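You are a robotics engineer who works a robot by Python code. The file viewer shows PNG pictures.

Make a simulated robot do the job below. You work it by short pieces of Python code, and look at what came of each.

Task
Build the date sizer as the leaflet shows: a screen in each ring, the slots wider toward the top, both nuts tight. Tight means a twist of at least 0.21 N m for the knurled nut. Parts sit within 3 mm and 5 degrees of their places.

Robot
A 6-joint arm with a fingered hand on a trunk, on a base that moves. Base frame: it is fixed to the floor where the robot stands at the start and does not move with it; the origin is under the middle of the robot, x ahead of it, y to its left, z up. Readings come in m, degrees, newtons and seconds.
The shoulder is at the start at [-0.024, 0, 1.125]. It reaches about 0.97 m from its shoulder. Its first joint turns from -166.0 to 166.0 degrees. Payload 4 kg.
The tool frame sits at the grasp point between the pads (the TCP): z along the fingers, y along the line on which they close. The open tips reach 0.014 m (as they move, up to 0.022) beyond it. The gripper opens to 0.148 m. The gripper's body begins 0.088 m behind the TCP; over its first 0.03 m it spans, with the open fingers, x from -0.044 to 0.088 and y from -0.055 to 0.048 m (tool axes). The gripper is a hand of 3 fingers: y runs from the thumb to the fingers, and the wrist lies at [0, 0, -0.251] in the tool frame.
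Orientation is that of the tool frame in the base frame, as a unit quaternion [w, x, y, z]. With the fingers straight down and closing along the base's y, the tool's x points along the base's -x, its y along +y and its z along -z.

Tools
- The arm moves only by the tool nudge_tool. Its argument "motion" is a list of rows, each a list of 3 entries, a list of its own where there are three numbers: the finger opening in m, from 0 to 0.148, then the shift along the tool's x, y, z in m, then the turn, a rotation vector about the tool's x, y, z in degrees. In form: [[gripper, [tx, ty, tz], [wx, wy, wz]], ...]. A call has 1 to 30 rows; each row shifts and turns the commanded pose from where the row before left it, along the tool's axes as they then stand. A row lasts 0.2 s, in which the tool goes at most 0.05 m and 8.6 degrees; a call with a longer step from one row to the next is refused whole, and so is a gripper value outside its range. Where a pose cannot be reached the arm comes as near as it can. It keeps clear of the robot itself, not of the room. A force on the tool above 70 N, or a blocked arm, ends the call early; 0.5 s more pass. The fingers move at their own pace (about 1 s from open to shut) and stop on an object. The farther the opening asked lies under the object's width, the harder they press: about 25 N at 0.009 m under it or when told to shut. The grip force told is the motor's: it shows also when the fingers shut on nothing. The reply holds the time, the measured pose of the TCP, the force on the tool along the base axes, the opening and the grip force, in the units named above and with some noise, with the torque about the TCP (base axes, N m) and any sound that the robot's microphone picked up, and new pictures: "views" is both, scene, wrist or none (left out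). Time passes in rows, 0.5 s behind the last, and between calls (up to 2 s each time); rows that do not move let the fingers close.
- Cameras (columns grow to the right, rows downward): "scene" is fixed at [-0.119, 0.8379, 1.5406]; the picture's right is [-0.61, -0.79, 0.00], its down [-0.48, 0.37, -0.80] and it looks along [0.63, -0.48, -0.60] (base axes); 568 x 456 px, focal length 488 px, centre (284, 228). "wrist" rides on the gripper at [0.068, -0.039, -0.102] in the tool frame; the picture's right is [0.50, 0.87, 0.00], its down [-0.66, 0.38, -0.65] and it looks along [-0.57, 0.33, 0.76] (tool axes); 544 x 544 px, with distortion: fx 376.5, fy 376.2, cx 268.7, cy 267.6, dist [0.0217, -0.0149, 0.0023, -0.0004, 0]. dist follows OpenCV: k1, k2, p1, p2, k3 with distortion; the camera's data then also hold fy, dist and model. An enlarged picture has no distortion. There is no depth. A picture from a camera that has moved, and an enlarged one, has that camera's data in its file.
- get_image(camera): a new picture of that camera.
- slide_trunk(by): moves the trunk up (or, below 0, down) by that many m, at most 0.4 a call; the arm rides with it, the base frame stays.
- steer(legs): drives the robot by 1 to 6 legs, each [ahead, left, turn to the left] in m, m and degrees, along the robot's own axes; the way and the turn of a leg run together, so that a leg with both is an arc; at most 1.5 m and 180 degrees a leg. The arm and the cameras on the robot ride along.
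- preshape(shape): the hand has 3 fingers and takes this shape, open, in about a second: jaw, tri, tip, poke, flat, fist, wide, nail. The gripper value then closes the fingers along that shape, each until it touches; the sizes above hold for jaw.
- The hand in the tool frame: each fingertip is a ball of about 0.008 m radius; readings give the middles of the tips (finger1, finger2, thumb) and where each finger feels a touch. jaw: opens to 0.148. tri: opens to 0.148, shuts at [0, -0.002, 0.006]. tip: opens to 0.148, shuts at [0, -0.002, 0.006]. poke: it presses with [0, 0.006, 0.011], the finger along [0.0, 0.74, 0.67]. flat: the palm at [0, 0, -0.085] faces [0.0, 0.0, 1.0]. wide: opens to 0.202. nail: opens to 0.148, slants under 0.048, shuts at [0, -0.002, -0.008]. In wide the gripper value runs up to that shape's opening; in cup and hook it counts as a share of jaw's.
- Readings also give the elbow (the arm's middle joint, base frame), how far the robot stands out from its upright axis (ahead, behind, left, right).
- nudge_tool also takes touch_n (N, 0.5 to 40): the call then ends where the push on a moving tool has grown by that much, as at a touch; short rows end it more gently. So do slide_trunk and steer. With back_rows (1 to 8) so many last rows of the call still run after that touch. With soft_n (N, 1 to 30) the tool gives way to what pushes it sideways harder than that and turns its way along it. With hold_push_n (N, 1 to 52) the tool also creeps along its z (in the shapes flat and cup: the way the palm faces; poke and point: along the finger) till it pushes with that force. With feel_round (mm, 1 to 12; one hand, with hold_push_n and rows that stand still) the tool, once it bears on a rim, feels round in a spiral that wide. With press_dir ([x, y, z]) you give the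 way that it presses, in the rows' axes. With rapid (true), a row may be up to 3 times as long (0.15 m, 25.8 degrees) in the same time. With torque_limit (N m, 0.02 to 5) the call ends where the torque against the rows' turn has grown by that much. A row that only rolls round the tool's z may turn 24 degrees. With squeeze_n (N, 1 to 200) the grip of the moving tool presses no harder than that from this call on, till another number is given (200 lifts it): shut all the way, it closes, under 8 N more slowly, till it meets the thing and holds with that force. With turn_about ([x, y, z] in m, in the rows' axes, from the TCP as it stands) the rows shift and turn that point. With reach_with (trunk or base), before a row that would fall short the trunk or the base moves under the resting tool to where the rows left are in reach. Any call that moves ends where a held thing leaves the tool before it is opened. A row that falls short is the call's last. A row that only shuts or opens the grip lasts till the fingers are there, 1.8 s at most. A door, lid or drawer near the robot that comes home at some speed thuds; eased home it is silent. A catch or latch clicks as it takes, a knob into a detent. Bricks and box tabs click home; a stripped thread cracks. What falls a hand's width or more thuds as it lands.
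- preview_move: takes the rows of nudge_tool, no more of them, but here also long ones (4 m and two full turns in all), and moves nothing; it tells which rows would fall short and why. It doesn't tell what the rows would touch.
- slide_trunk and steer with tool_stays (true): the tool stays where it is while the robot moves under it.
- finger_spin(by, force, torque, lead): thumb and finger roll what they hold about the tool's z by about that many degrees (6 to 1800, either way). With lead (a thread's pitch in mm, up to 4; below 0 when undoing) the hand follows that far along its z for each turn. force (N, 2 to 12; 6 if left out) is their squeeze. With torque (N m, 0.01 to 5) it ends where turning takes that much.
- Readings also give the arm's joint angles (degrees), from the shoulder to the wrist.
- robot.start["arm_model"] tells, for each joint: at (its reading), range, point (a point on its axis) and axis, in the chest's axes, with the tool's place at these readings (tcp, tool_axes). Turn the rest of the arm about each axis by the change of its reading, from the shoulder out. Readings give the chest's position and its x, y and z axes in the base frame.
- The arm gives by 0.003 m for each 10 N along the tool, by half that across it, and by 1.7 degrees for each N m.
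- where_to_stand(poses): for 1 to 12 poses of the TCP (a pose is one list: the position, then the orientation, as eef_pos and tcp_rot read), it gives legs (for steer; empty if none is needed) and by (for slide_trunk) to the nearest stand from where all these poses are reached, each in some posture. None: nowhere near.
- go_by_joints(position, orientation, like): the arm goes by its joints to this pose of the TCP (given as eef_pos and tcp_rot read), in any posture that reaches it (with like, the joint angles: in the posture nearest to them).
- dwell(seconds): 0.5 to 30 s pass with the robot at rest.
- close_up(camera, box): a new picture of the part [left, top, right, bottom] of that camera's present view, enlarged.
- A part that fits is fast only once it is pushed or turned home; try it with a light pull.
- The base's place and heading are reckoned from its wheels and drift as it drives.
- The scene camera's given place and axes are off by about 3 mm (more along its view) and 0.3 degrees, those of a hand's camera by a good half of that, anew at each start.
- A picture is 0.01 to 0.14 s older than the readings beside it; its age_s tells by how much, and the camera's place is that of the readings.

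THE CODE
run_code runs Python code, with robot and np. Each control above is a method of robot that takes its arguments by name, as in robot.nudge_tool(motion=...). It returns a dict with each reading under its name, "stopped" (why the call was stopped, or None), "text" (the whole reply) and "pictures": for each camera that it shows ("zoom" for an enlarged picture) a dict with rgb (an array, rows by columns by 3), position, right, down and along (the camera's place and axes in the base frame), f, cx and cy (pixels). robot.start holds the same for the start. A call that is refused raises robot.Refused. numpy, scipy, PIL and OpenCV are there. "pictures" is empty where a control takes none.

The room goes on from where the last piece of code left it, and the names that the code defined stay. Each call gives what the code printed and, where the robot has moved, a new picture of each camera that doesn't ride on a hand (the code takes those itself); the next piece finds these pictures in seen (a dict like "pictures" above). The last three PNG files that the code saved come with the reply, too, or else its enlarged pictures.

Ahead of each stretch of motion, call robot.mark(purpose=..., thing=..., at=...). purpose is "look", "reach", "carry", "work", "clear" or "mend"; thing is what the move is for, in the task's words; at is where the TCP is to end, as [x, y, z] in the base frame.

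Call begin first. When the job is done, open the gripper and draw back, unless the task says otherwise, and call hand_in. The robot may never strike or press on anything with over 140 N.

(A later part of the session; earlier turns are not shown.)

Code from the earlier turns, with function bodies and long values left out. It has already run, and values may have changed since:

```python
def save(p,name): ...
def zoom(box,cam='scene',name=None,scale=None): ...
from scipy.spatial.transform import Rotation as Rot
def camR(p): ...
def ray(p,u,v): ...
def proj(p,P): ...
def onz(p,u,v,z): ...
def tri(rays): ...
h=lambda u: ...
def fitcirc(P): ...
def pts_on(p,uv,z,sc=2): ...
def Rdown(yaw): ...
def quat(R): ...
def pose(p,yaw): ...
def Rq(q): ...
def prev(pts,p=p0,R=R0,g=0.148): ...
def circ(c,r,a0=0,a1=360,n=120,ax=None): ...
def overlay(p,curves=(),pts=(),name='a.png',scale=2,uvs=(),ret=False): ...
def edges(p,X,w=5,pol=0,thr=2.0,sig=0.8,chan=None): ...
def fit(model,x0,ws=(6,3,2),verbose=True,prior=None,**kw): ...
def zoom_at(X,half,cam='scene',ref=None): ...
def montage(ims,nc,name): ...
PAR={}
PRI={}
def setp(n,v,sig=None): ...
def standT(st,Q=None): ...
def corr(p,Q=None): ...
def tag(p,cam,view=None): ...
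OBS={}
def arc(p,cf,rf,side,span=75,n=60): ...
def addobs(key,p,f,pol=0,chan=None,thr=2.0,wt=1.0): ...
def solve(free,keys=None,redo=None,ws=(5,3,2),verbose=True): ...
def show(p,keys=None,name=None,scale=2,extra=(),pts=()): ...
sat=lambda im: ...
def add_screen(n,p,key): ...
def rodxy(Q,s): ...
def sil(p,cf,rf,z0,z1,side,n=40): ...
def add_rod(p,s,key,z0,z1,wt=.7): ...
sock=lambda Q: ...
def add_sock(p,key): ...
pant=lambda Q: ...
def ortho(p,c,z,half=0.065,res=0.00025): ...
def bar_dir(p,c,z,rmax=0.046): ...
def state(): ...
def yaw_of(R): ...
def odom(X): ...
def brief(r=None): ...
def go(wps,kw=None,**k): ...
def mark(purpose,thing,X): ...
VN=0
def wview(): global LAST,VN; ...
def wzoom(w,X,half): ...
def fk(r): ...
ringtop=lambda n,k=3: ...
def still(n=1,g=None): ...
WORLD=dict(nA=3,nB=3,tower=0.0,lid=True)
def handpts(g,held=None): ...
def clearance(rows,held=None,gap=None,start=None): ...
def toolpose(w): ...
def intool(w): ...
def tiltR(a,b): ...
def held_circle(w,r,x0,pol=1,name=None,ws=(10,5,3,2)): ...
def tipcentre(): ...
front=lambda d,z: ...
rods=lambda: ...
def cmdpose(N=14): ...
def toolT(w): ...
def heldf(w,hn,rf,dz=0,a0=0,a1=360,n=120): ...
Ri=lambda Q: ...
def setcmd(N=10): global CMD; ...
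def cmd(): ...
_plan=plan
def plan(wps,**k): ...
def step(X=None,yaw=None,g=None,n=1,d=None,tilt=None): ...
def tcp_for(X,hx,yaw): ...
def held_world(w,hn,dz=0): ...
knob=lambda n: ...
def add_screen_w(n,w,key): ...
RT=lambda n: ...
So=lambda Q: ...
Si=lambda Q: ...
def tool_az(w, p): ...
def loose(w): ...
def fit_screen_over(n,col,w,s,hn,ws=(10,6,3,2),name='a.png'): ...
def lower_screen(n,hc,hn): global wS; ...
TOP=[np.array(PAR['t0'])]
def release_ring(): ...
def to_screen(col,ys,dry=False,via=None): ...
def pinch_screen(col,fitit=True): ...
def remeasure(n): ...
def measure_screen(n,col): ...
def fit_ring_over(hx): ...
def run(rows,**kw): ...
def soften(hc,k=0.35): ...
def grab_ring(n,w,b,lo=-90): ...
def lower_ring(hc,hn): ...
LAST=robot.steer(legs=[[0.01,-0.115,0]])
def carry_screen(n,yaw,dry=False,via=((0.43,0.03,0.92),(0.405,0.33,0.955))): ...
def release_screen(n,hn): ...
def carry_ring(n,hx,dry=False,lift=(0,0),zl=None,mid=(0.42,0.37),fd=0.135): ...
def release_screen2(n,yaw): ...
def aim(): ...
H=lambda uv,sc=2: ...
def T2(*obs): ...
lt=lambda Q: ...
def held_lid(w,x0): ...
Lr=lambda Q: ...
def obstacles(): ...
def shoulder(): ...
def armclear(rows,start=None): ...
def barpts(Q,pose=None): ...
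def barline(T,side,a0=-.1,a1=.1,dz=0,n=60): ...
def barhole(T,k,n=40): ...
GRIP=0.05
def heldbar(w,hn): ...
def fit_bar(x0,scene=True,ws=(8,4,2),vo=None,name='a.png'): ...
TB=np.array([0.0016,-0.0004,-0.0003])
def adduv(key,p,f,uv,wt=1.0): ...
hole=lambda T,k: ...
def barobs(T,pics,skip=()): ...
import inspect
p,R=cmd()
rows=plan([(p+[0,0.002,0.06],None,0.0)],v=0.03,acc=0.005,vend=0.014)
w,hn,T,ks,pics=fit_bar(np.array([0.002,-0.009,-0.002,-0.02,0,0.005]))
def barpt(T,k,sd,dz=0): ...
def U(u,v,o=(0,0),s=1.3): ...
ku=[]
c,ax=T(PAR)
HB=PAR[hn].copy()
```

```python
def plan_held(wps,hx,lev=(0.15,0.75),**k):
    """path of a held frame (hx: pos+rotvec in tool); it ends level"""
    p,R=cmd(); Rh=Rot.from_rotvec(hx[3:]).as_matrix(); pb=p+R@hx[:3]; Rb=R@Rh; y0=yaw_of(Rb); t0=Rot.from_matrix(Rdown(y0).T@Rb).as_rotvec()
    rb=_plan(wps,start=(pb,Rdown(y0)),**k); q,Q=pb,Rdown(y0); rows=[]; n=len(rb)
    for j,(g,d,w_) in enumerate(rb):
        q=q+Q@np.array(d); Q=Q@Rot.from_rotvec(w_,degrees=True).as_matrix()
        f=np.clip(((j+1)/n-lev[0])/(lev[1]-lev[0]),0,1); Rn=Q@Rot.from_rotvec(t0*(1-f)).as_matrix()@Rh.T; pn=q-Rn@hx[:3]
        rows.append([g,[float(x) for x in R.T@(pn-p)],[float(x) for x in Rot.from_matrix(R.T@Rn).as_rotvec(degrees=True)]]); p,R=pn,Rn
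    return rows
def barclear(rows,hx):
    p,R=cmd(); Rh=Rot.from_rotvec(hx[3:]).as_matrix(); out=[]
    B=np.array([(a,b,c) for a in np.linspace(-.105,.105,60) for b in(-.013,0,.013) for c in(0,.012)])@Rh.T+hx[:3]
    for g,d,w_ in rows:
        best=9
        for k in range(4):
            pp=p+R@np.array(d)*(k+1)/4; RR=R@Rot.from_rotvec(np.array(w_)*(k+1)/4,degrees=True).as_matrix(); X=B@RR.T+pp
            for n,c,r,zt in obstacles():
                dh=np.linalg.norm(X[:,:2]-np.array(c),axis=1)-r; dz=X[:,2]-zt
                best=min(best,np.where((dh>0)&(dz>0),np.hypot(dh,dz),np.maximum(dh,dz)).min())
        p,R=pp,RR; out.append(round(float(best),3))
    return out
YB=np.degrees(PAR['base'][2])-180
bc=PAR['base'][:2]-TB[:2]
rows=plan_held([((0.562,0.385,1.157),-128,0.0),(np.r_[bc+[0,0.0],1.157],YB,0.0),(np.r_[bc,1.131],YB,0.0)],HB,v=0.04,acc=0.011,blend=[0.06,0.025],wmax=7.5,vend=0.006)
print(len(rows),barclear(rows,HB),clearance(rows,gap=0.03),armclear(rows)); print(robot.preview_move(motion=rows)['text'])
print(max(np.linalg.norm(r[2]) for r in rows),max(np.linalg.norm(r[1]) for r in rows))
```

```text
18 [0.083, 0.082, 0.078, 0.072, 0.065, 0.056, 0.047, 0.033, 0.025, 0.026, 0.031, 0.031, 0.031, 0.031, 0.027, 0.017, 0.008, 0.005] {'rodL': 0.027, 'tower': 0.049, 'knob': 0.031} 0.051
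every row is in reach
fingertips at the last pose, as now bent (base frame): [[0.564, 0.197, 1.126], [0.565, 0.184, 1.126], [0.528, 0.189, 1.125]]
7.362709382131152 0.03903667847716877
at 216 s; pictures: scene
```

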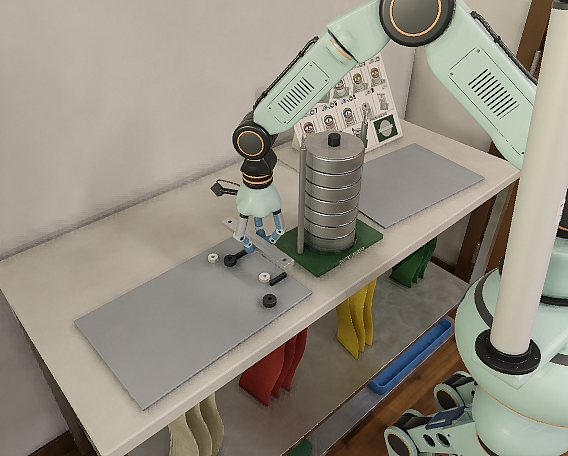

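```python
rows=plan_held([((0.562,0.388,1.16),-128,0.0),(np.r_[bc,1.16],YB,0.0),(np.r_[bc,1.1325],YB,0.0)],HB,v=0.04,acc=0.011,blend=[0.06,0.025],wmax=7.5,vend=0.006)
mark('carry','bar',np.r_[bc+[0.0095,0],1.094])
run(rows); print(LAST['fingertips'])
def barviews(x0,vo):
    w=wview(); hn='hb%d'%VN; setp(hn,x0,[.003,.003,.003,.08,.08,.08]); setp(w['view'],np.r_[vo,0,0,0],[.0015]*3+[.002]*3)
    T=heldbar(w,hn); c,ax=T(PAR)
    pics=[w,wzoom(w,c-ax[:,0]*.09-[0,0,.008],48)]+[tag(zoom_at(c+ax[:,0]*.09*k-[0,0,.01],18),'scene') for k in(1,-1)]
    return w,hn,T,pics
def barshow(T,pics,name='a.png',s=1.3):
    cur=[barline(T,1,-.105,.105,n=200)(PAR),barline(T,-1,-.105,.105,n=200)(PAR),barhole(T,1)(PAR),barhole(T,-1)(PAR)]+[circ(np.r_[rodxy(PAR,k),1.113],.004,n=24) for k in(1,-1)]
    montage([overlay(corr(p_),cur,scale=s,ret=True) for p_ in pics],2,name)
w,hn,T,pics=barviews(HB,TB); barshow(T,pics)
```

```text
t 220.1 tcp [0.5574 0.1923 1.1301] yaw -87.3 tilt [0.4 6.9] F [-0.3, 0.3, -1.8] M [0.0, -0.03, 0.0] gap 0.0296 grip 17.6 stop None
    touch: [[0.0039, 0.0064, 0.001], [-0.005, 0.0055, 0.0003], [0.0, -0.0214, 0.0045]]
    joints allow a turn about the tool's z of: [160.0, -180.0]
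    meas-cmd mm [0.2 0.1 0.1]
[[0.0062, 0.0102, 0.001], [-0.0078, 0.0096, 0.0004], [0.0, -0.0262, 0.0061]]
at 220 s; pictures: scene, a.png
```

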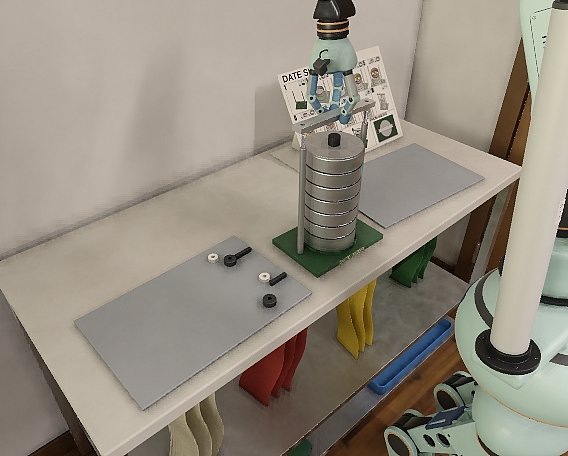

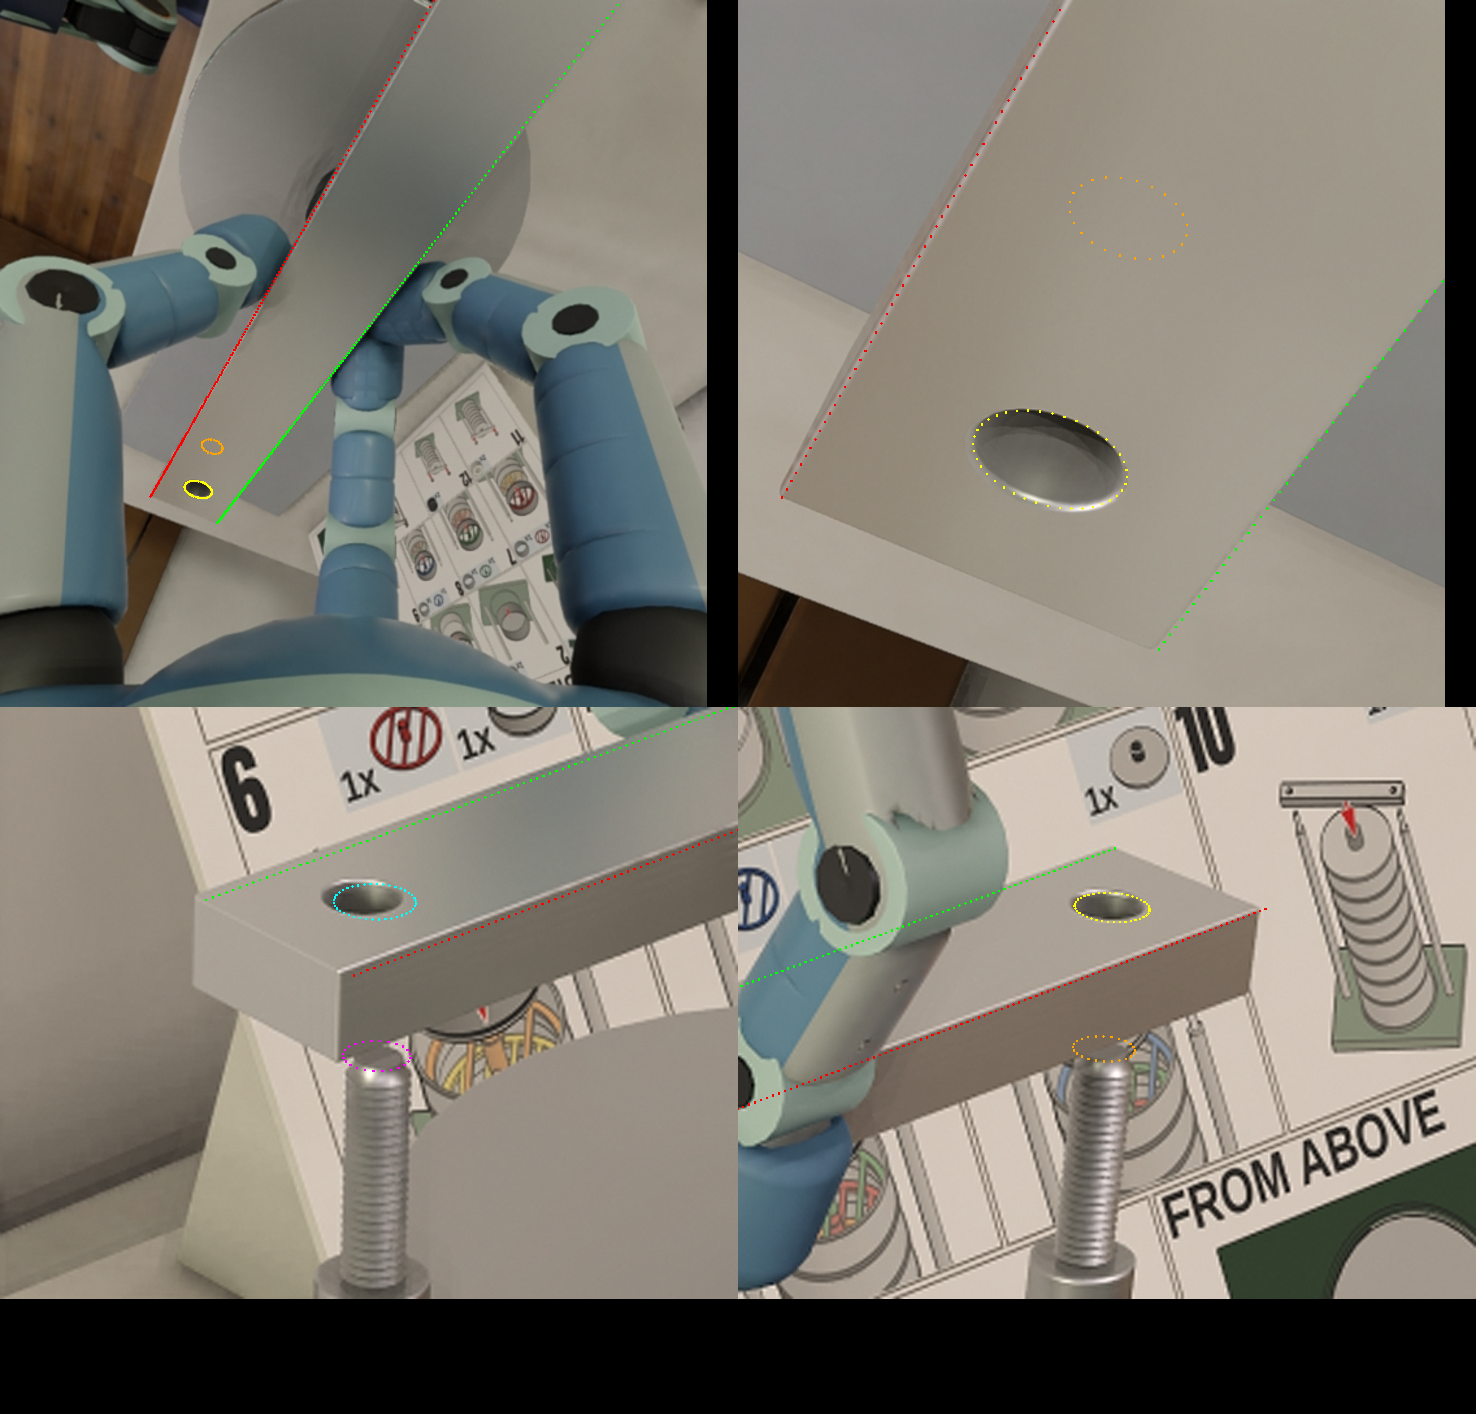

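```python
print(TOP[-1],[k for k in PAR if 'lid' in k.lower() or k.startswith('hl')], PAR.get('rd'))
ku=[]
for nm,p_,f_,uv in [('u1',pics[1],barpt(T,-1,1),U(781,495,(738,0))),('u2',pics[1],barpt(T,-1,-1),U(1155,650,(738,0))),('u3',pics[1],hole(T,-1),U(1050,460,(738,0))),
  ('u4',pics[2],barpt(T,1,1),U(339,973,(0,707))),('u5',pics[2],barpt(T,1,-1),U(196,896,(0,707))),('u6',pics[2],hole(T,1),U(362,898,(0,707))),('u11',pics[2],barpt(T,1,1,-.012),U(339,1062,(0,707))),('u12',pics[2],barpt(T,1,-1,-.012),U(193,987,(0,707))),
  ('u7',pics[3],barpt(T,-1,1),U(1259,909,(738,707))),('u8',pics[3],barpt(T,-1,-1),U(1114,848,(738,707))),('u9',pics[3],hole(T,-1),U(1111,905,(738,707))),('u10',pics[3],barpt(T,-1,1,-.012),U(1248,992,(738,707)))]:
    adduv(nm,p_,f_,uv,wt=.7); ku.append(nm)
addobs('e1',w,barline(T,1,-.1,.06,n=120),0); addobs('e2',w,barline(T,-1,-.1,.06,n=120),0)
solve([hn,w['view']],keys=ku+['e1','e2'],ws=(3,2)); print(PAR[w['view']]*1000)
def barrep(T):
    c,ax=T(PAR); print('centre',c,'pitch,roll',np.degrees([ax[2,0],ax[2,1]]),'az',np.degrees(np.arctan2(ax[1,0],ax[0,0])))
    for k in(1,-1): print(k,'hole bottom - rod mm',np.round((hole(T,k)(PAR)-ax[:,2]*.012-np.r_[rodxy(PAR,k),1.113])*1000,2))
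barrep(T)
sl=tag(zoom_at(np.r_[PAR['base'][:2],1.062],34),'scene')
setp('lidn',np.r_[PAR['base'][:2],1.062,0.062],[.002,.002,.002,.002])
lf=lambda a0,a1:(lambda Q:circ(Q['lidn'][:3],Q['lidn'][3],a0,a1,100))
montage([overlay(corr(w),[lf(0,360)(PAR)],scale=1.6,ret=True),overlay(corr(sl),[lf(0,360)(PAR)],scale=1.6,ret=True)],2,'a.png')
```

```text
[0.5487 0.1937 1.0581] ['lid', 'hlid'] None
u1:2/0.61 u2:2/0.46 u3:2/1.22 u4:2/1.63 u5:2/1.20 u6:2/0.91 u11:2/1.70 u12:2/0.47 u7:2/1.42 u8:2/1.85 u9:2/1.39 u10:2/2.16 e1:96/0.86 e2:109/0.36
  hb75 [ 0.0012 -0.0093 -0.0013 -0.1238 -0.0114  0.0084] +- [0.58 0.12 0.36 4.94 1.97 0.82]
[ 2.4791  0.1259  0.0928  0.3057  0.026  -2.6103]
centre [0.5517 0.1928 1.1323] pitch,roll [ 0.0856 -0.263 ] az 92.12037443708412
1 hole bottom - rod mm [2.77 0.46 7.44]
-1 hole bottom - rod mm [1.74 0.42 7.17]
at 220 s; pictures: a.png
```

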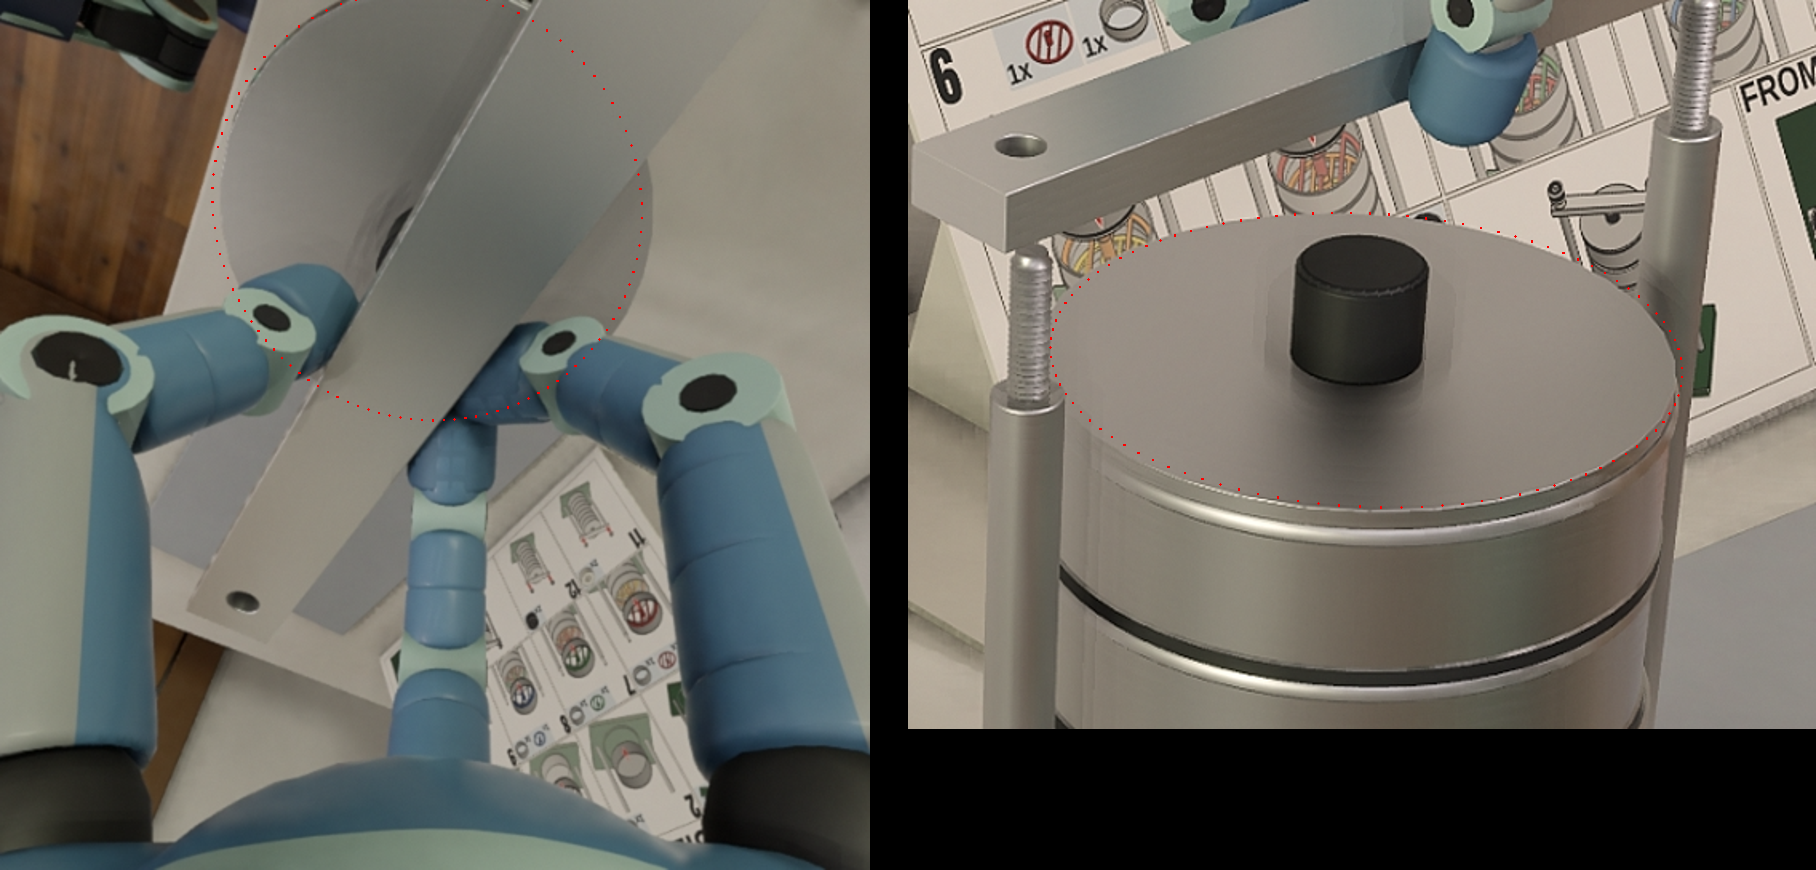

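```python
setp('lidn',np.r_[0.5487,0.1937,1.0618,0.0617],[.0008,.0008,.001,.001])
addobs('l1',w,lf(130,255),0); addobs('l2',w,lf(-15,12),0); addobs('l3',sl,lf(-90,60),0); addobs('l4',sl,lf(100,200),0,wt=.3)
setp('bth',[.012],[.001]); 
def barpb(T,k,sd): return lambda Q:T(Q)[0]+T(Q)[1]@np.array([k*Q['bdim'][2],sd*Q['bdim'][0],-Q['bth'][0]])
for nm,k,sd in(('u11',1,1),('u12',1,-1),('u10',-1,1)): OBS[nm]['f']=barpb(T,k,sd)
setp('rodtop',np.r_[rodxy(PAR,1),rodxy(PAR,-1),0.0038],[.0007]*4+[.0004])
rt=lambda k:(lambda Q:Q['rodtop'][:2] if k==1 else Q['rodtop'][2:4])
kr=[]
for k,s in zip((1,-1),pics[2:]):
    for sd in(1,-1): addobs('rt%d%d'%(k,sd),s,sil(s,rt(k),lambda Q:Q['rodtop'][4],1.088,1.108,sd),0,wt=.7); kr.append('rt%d%d'%(k,sd))
allk=ku+['e1','e2','l1','l2','l3','l4']+kr
solve([hn,w['view'],'lidn','bth','rodtop'],keys=allk,ws=(8,4,2)); print(PAR[w['view']]*1000); barrep(T)
c,ax=T(PAR)
for k in(1,-1): print(k,np.round((hole(T,k)(PAR)-ax[:,2]*.012-np.r_[rt(k)(PAR),1.113])*1000,2))
montage([show(w,allk[12:],scale=1.3),show(sl,allk[12:],scale=1.3)]+[show(p_,allk[12:],scale=1.3,extra=[barhole(T,1)(PAR),barhole(T,-1)(PAR),barline(T,1,-.105,.105,n=200)(PAR),barline(T,1,-.105,.105,dz=-PAR['bth'][0],n=200)(PAR)]) for p_ in pics[2:]],2,'a.png')
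```

```text
u1:2/0.63 u2:2/0.38 u3:2/1.31 u4:2/0.90 u5:2/0.44 u6:2/0.71 u11:2/0.75 u12:2/0.77 u7:2/0.90 u8:2/1.63 u9:2/1.82 u10:2/0.98 e1:100/0.96 e2:112/0.32 l1:37/1.24 l2:38/0.88 l3:83/0.65 l4:2/1.02 rt11:39/0.19 rt1-1:37/0.24 rt-11:33/0.35 rt-1-1:31/0.61
  hb75 [ 0.001  -0.0092 -0.0011 -0.1238 -0.013   0.009 ] +- [0.56 0.14 0.35 4.97 1.94 0.91]
  lidn [0.5491 0.1948 1.0632 0.0611] +- [0.48 0.5  0.38 0.23]
  bth [0.0115] +- [0.17]
  rodtop [0.5455 0.2823 0.5532 0.1022 0.0039] +- [0.54 0.45 0.47 0.52 0.04]
[ 3.7171 -0.9756 -0.6388  0.3176 -0.8612 -3.6543]
centre [0.5531 0.1916 1.1313] pitch,roll [-0.0065 -0.3131] az 92.02849418971478
1 hole bottom - rod mm [ 4.26 -0.8   6.34]
-1 hole bottom - rod mm [ 2.94 -0.86  6.36]
1 [ 4.41 -0.62  6.34]
-1 [ 3.11 -0.7   6.36]
at 220 s; pictures: a.png
```

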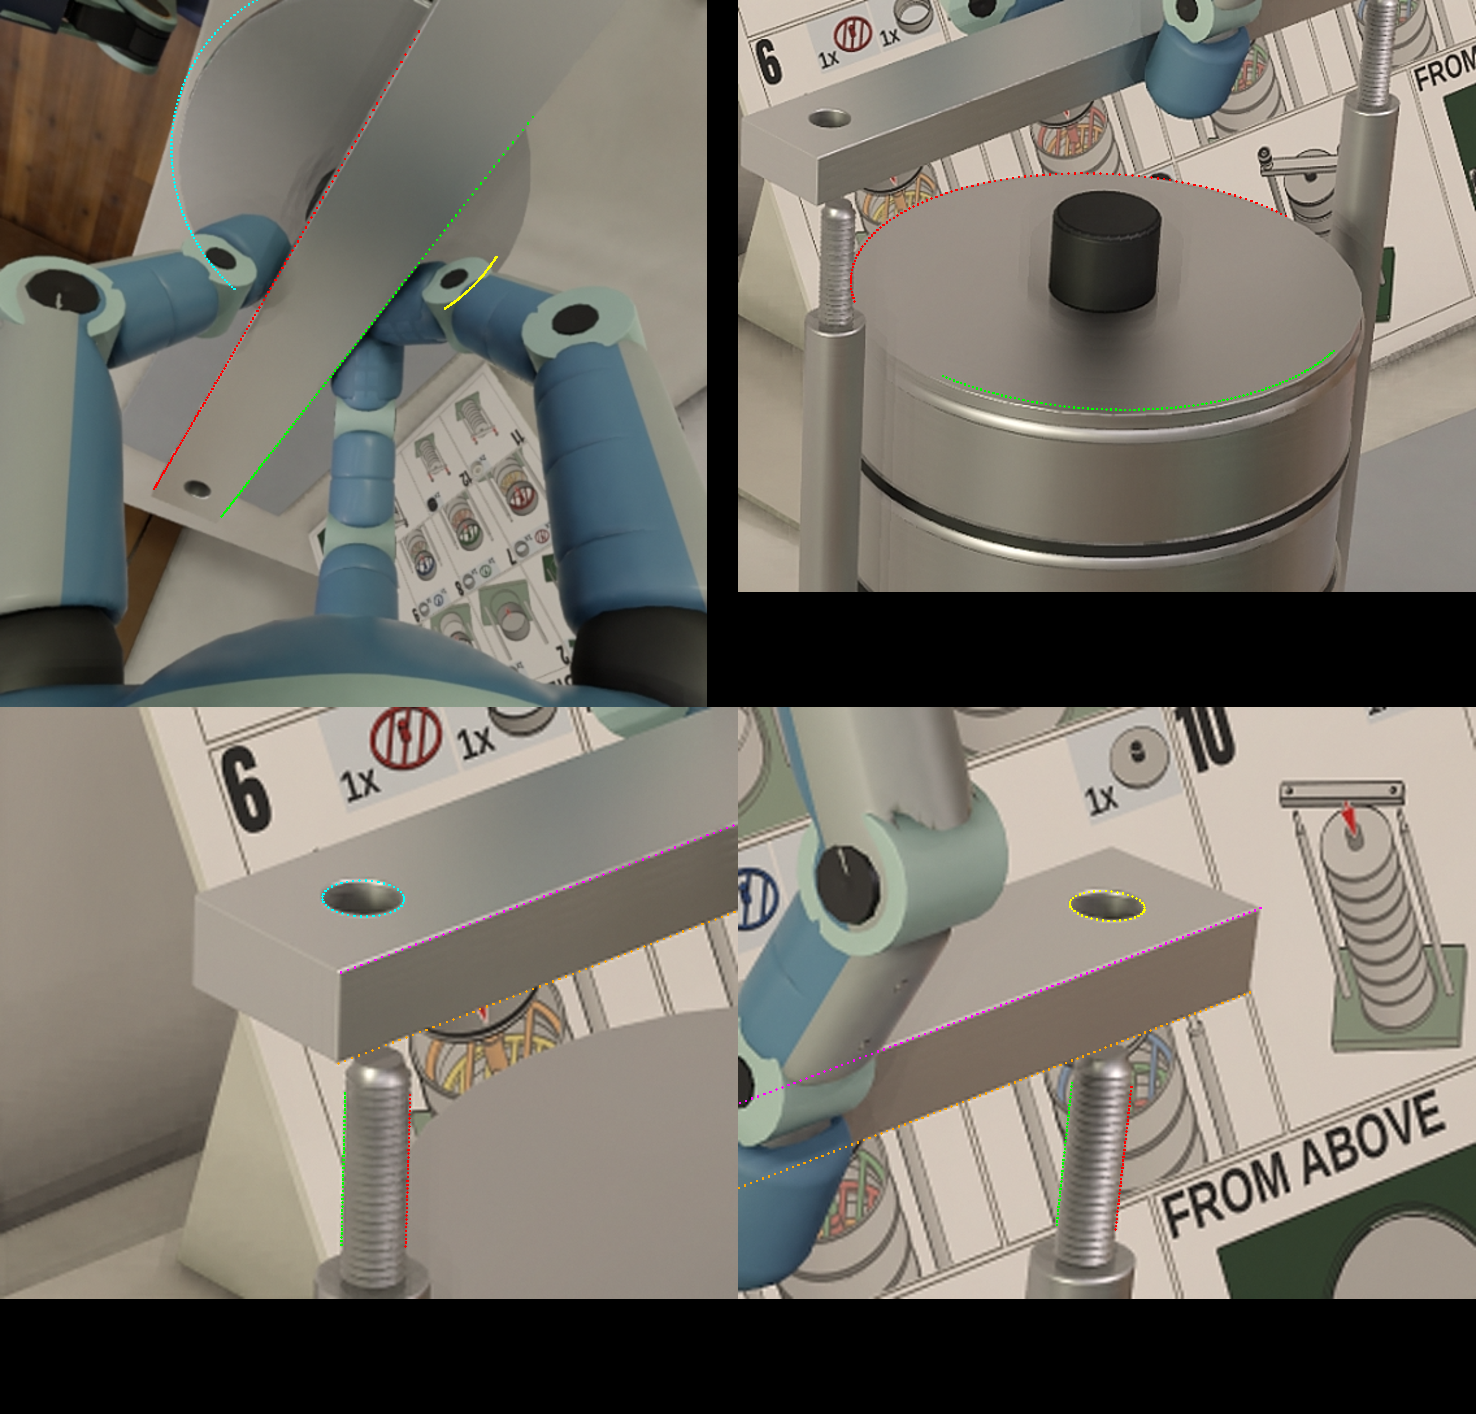

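```python
PAR[w['view']]=np.array([0.0003,0.0015,0.0012,0,0,0]); PAR['lidn']=PRI['lidn'][0].copy()
addobs('l1',w,lf(135,205),0); addobs('l2',w,lf(14,42),0)
solve([hn,w['view'],'lidn','bth','rodtop'],keys=allk,ws=(4,3,2)); print(PAR[w['view']]*1000); barrep(T)
c,ax=T(PAR)
for k in(1,-1): print(k,np.round((hole(T,k)(PAR)-ax[:,2]*.012-np.r_[rt(k)(PAR),1.113])*1000,2))
z1=tag(zoom([120,0,280,160],'wrist'),'wrist',w['view']); z2=tag(zoom([320,60,480,220],'wrist'),'wrist',w['view'])
for z_ in(z1,z2):
    for k in('position','right','down','along'): z_[k]=w[k]
montage([show(w,allk[12:],scale=1.3),show(sl,allk[12:],scale=1.3)]+[overlay(corr(z_),[lf(0,360)(PAR),barline(T,1,-.105,.105,n=200)(PAR),barline(T,-1,-.105,.105,n=200)(PAR),barline(T,1,-.105,.105,dz=-.0115,n=200)(PAR)],scale=1.3,ret=True) for z_ in(z1,z2)],2,'a.png')
```

```text
u1:2/1.16 u2:2/0.64 u3:2/1.25 u4:2/1.02 u5:2/0.66 u6:2/0.71 u11:2/0.64 u12:2/0.56 u7:2/1.23 u8:2/1.45 u9:2/1.67 u10:2/1.35 e1:108/0.69 e2:111/0.48 l1:77/0.46 l2:100/0.16 l3:84/0.24 l4:67/0.75 rt11:39/0.19 rt1-1:37/0.22 rt-11:33/0.38 rt-1-1:32/0.59
  hb75 [ 0.0021 -0.0095 -0.0019 -0.1245 -0.011   0.008 ] +- [0.41 0.1  0.26 4.94 1.91 0.86]
  lidn [0.55   0.1945 1.0621 0.0624] +- [0.47 0.48 0.37 0.24]
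  bth [0.0114] +- [0.17]
  rodtop [0.5455 0.2823 0.5532 0.1022 0.0039] +- [0.54 0.45 0.47 0.52 0.04]
[ 1.6378  0.1665 -0.0327  0.2293  1.2523 -1.7324]
centre [0.5507 0.1938 1.1328] pitch,roll [ 0.1103 -0.2336] az 92.18751439248712
1 hole bottom - rod mm [1.59 1.45 7.96]
-1 hole bottom - rod mm [0.77 1.42 7.61]
1 [1.74 1.63 7.96]
-1 [0.94 1.57 7.61]
at 220 s; pictures: a.png
```

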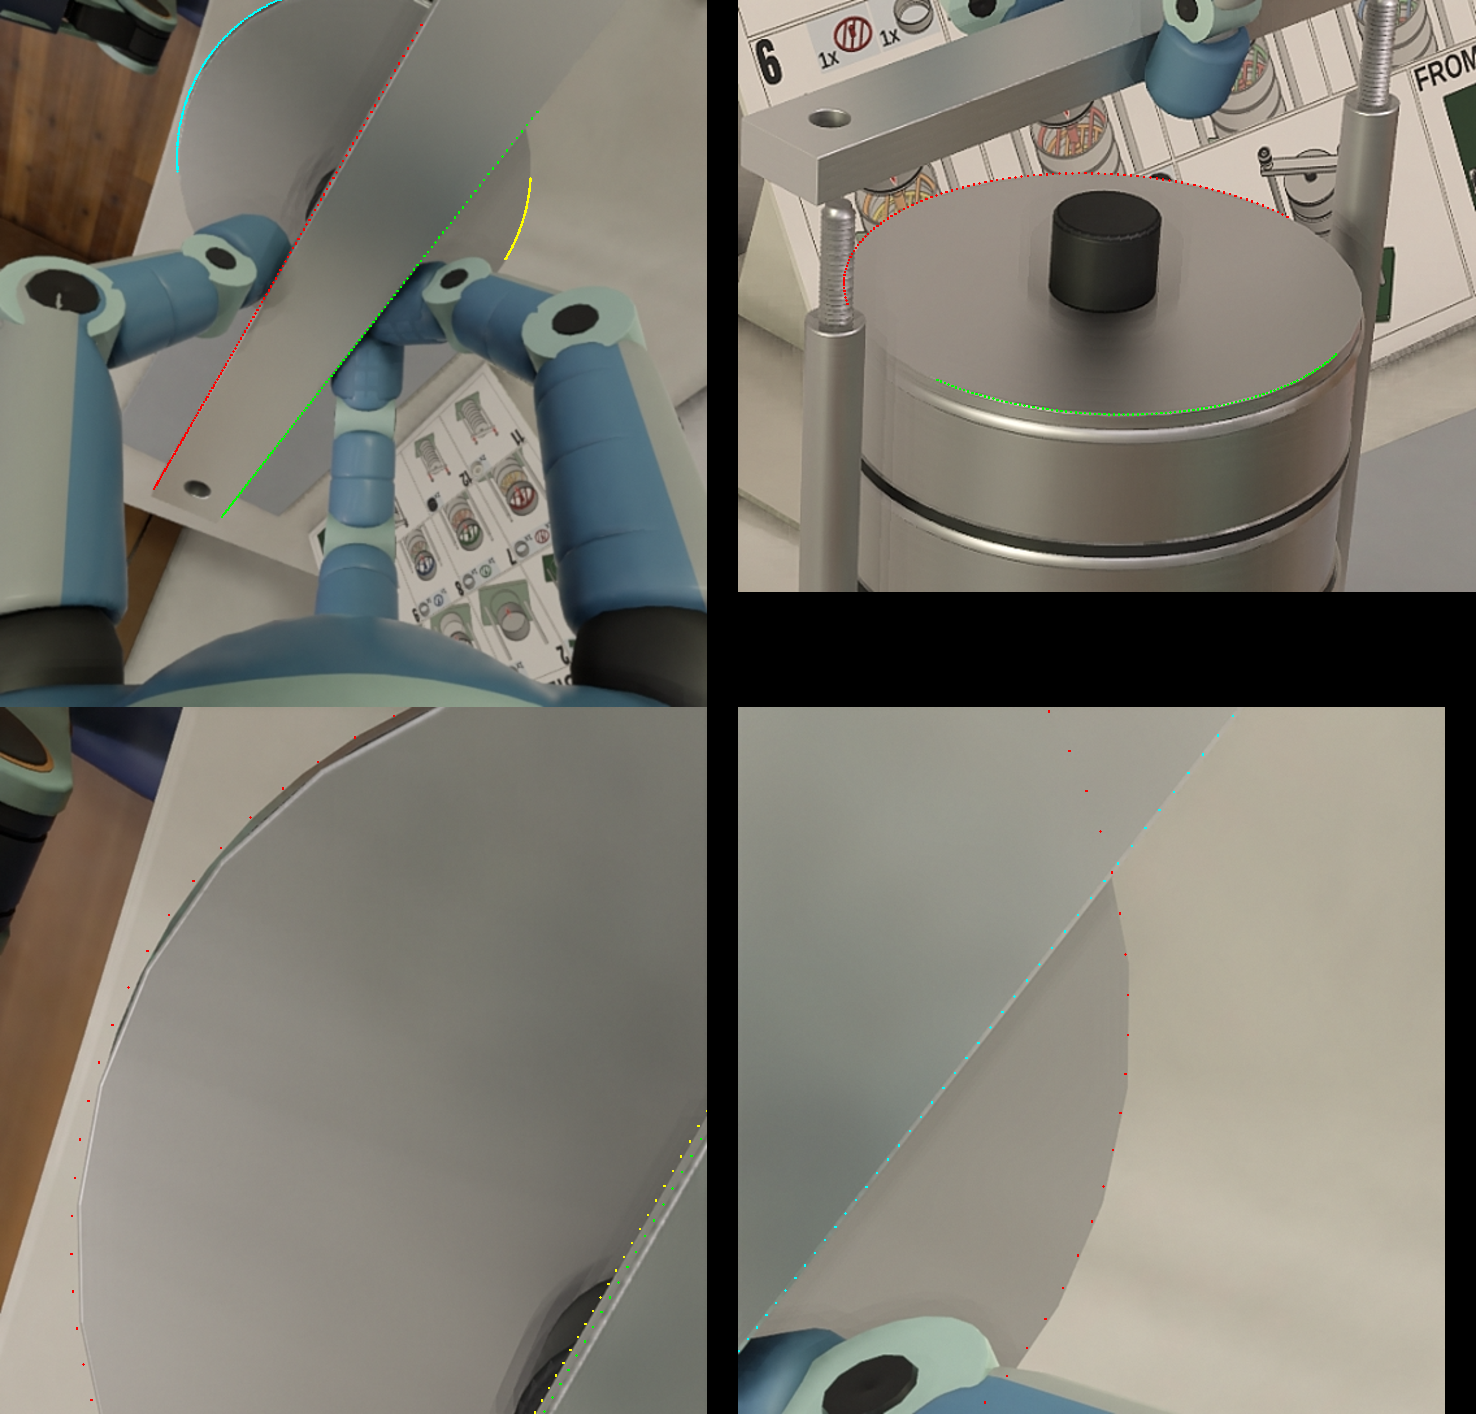

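```python
V=[(z1,U(u,v,(0,707))) for u,v in[(322,771),(221,861),(147,969),(100,1086),(78,1206),(79,1322)]]+[(z2,U(u,v,(738,707))) for u,v in[(1129,965),(1127,1087),(1103,1203),(1058,1308)]]
an=[np.arctan2(*(onz(corr(p_),uv,1.062)[:2]-PAR['lidn'][:2])[::-1]) if True else 0 for p_,uv in V] if len(inspect.signature(onz).parameters)==3 else [np.arctan2(*(onz(corr(p_),*uv,1.062)[:2]-PAR['lidn'][:2])[::-1]) for p_,uv in V]
print(np.degrees(an)); setp('an',an,[1.]*len(an)); kv=[]
for i,(p_,uv) in enumerate(V):
    adduv('lv%d'%i,p_,(lambda i:lambda Q:Q['lidn'][:3]+(Q['lidn'][3]+.0002)*np.array([np.cos(Q['an'][i]),np.sin(Q['an'][i]),0]))(i),uv,wt=.7); kv.append('lv%d'%i)
PAR['lidn']=np.r_[0.549,0.1942,1.0625,0.0613]
addobs('l3',sl,lf(-95,40),0)
addobs('ez',z2,barline(T,-1,0.0,.05,n=40),0,wt=.5)
k2=ku+['e2','l3']+kr+kv
solve([hn,w['view'],'lidn','bth','rodtop','an'],keys=k2,ws=(3,2)); print(PAR[w['view']]*1000); barrep(T)
c,ax=T(PAR)
for k in(1,-1): print(k,np.round((hole(T,k)(PAR)-ax[:,2]*.012-np.r_[rt(k)(PAR),1.113])*1000,2))
montage([show(sl,k2[12:],scale=1.3,extra=[lf(0,360)(PAR)])]+[overlay(corr(z_),[lf(0,360)(PAR),barline(T,1,-.105,.105,n=200)(PAR),barline(T,-1,-.105,.105,n=200)(PAR),barline(T,1,-.105,.105,dz=-.0115,n=200)(PAR)],scale=1.3,ret=True) for z_ in(z1,z2,pics[1])],2,'a.png')
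```

```text
[ 151.2871  162.705   174.1072 -174.5105 -163.0782 -151.8195   49.3746   38.3617   27.1403   15.83  ]
u1:2/0.85 u2:2/0.74 u3:2/1.02 u4:2/1.06 u5:2/0.70 u6:2/0.71 u11:2/0.62 u12:2/0.61 u7:2/1.30 u8:2/1.44 u9:2/1.63 u10:2/1.41 e2:112/0.51 l3:91/0.27 rt11:39/0.20 rt1-1:37/0.23 rt-11:33/0.38 rt-1-1:32/0.58 lv0:2/0.16 lv1:2/0.38 lv2:2/0.21 lv3:2/0.55 lv4:2/0.30 lv5:2/0.27 lv6:2/0.27 lv7:2/0.17 lv8:2/0.07 lv9:2/0.14
  hb75 [ 0.002  -0.0095 -0.0019 -0.1245 -0.0107  0.0078] +- [0.44 0.16 0.32 4.97 2.03 1.13]
  lidn [0.5503 0.1945 1.062  0.0624] +- [0.48 0.47 0.36 0.19]
  bth [0.0114] +- [0.17]
  rodtop [0.5455 0.2823 0.5532 0.1022 0.0039] +- [0.54 0.45 0.47 0.52 0.04]
  an [ 2.6396  2.8362  3.033  -3.0534 -2.8559 -2.6614  0.8754  0.6824  0.4857  0.2868] +- [3.79 4.02 4.17 4.24 4.25 4.23 4.14 4.36 4.52 4.61]
[ 1.1917  0.6387  0.268   0.3306  1.4178 -1.4508]
centre [0.5502 0.1942 1.133 ] pitch,roll [ 0.1302 -0.2245] az 92.21623648818333
1 hole bottom - rod mm [1.12 1.85 8.25]
-1 hole bottom - rod mm [0.39 1.82 7.84]
1 [1.26 2.03 8.25]
-1 [0.56 1.97 7.84]
at 220 s; pictures: a.png
```

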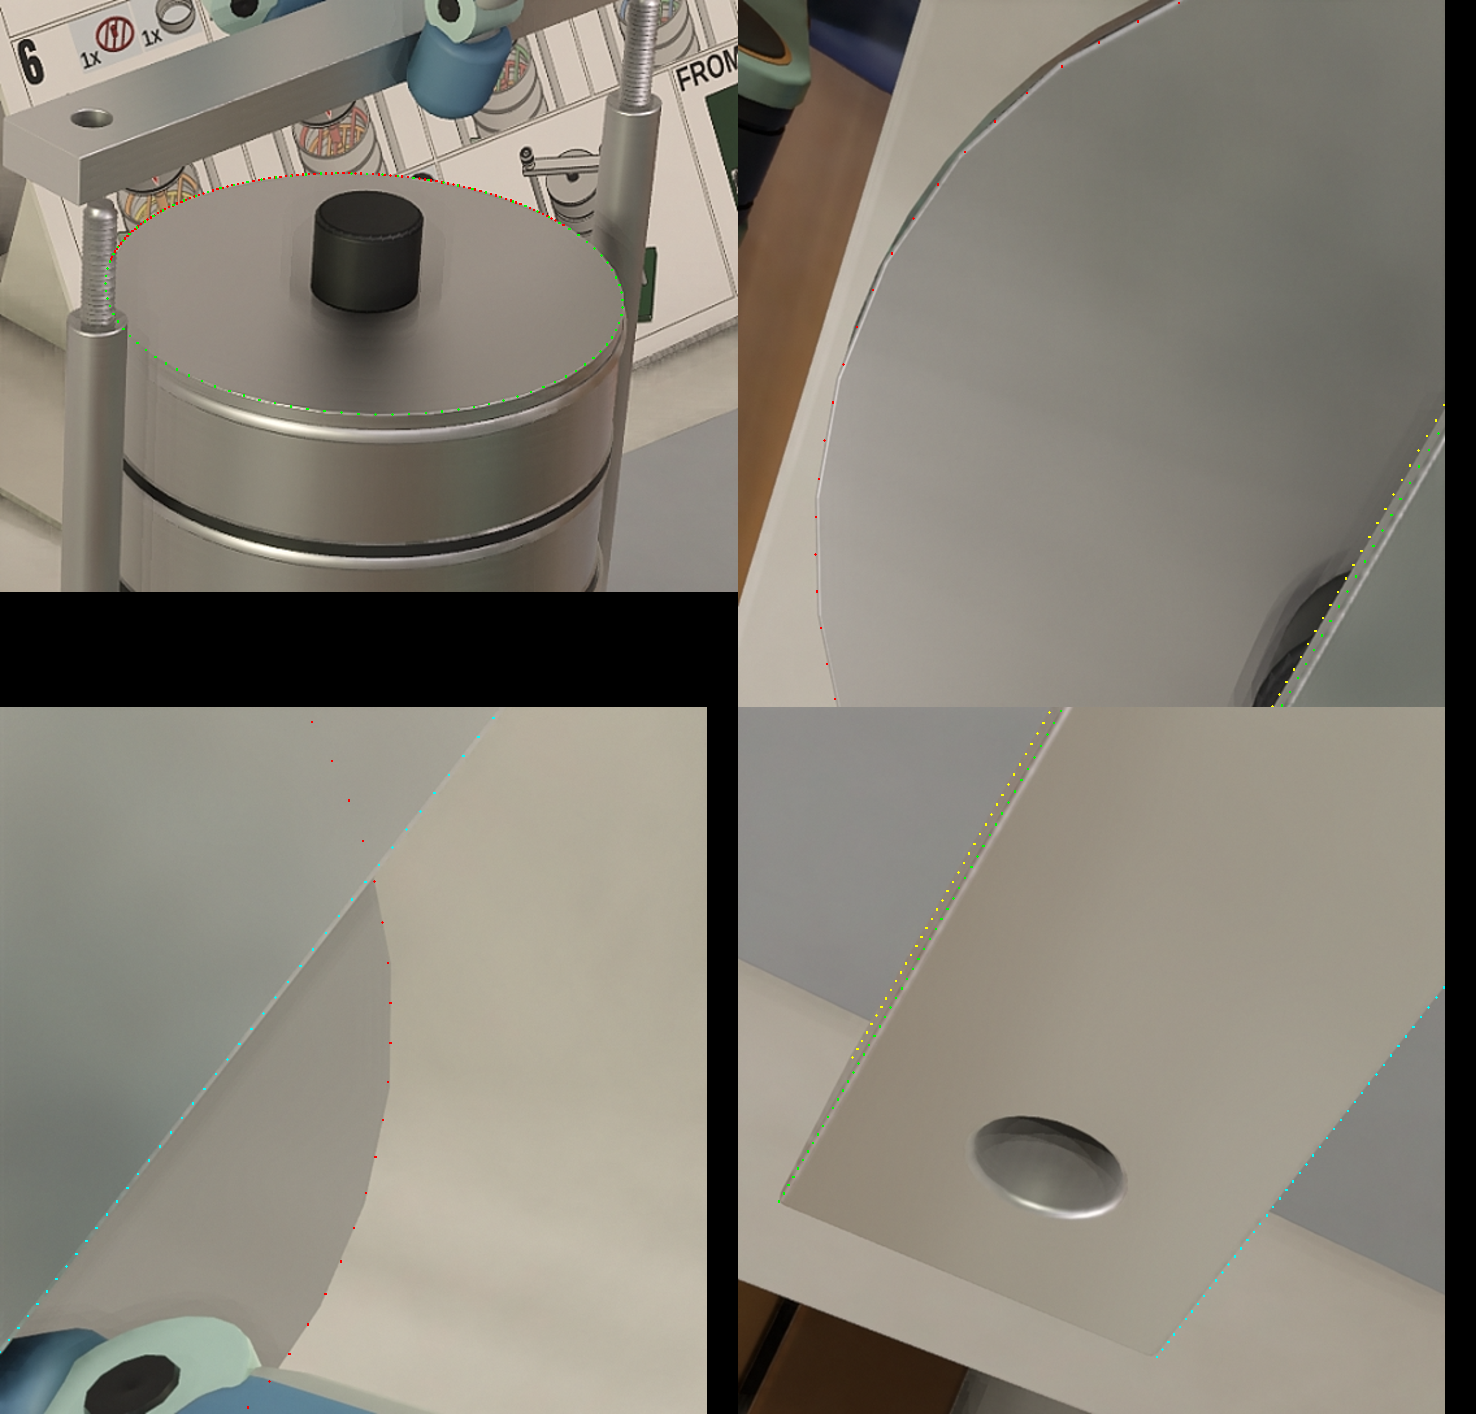

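```python
HB=PAR[hn].copy(); VO=PAR[w['view']][:3].copy()
for k in ku+kv+kr+['l1','l2','l3','l4','ez']: OBS.pop(k,None)
def rel(d,rv=(0,0,0),g=None,R=None):
    R=cmd()[1] if R is None else R
    return [GRIP if g is None else g,[float(x) for x in R.T@np.array(d,float)],[float(x) for x in R.T@np.array(rv,float)]]
rows=[rel([-.0008,-.0018,-.003],[0,0,.2]),rel([0,0,-.004]),rel([0,0,-.003]),rel([0,0,-.003])]
run(rows,touch_n=2.0)
w,hn,T,pics=barviews(HB,VO); barshow(T,pics); barrep(T)
```

```text
t 221.3 tcp [0.5561 0.1904 1.1148] yaw -87.3 tilt [0.4 6.9] F [-0.2, -0.1, -1.1] M [-0.02, 0.0, 0.01] gap 0.0296 grip 18.6 stop None
    touch: [[0.0037, 0.0052, 0.0012], [-0.0049, 0.006, 0.0007], [0.0003, -0.0211, 0.0052]]
    joints allow a turn about the tool's z of: [160.0, -180.0]
    meas-cmd mm [-0.4  0.  -2.2]
centre [0.5505 0.1922 1.1204] pitch,roll [ 0.0452 -0.2339] az 92.3513346028714
1 hole bottom - rod mm [ 1.18 -0.18 -4.49]
-1 hole bottom - rod mm [ 0.87 -0.19 -4.63]
at 221 s; pictures: scene, a.png
```

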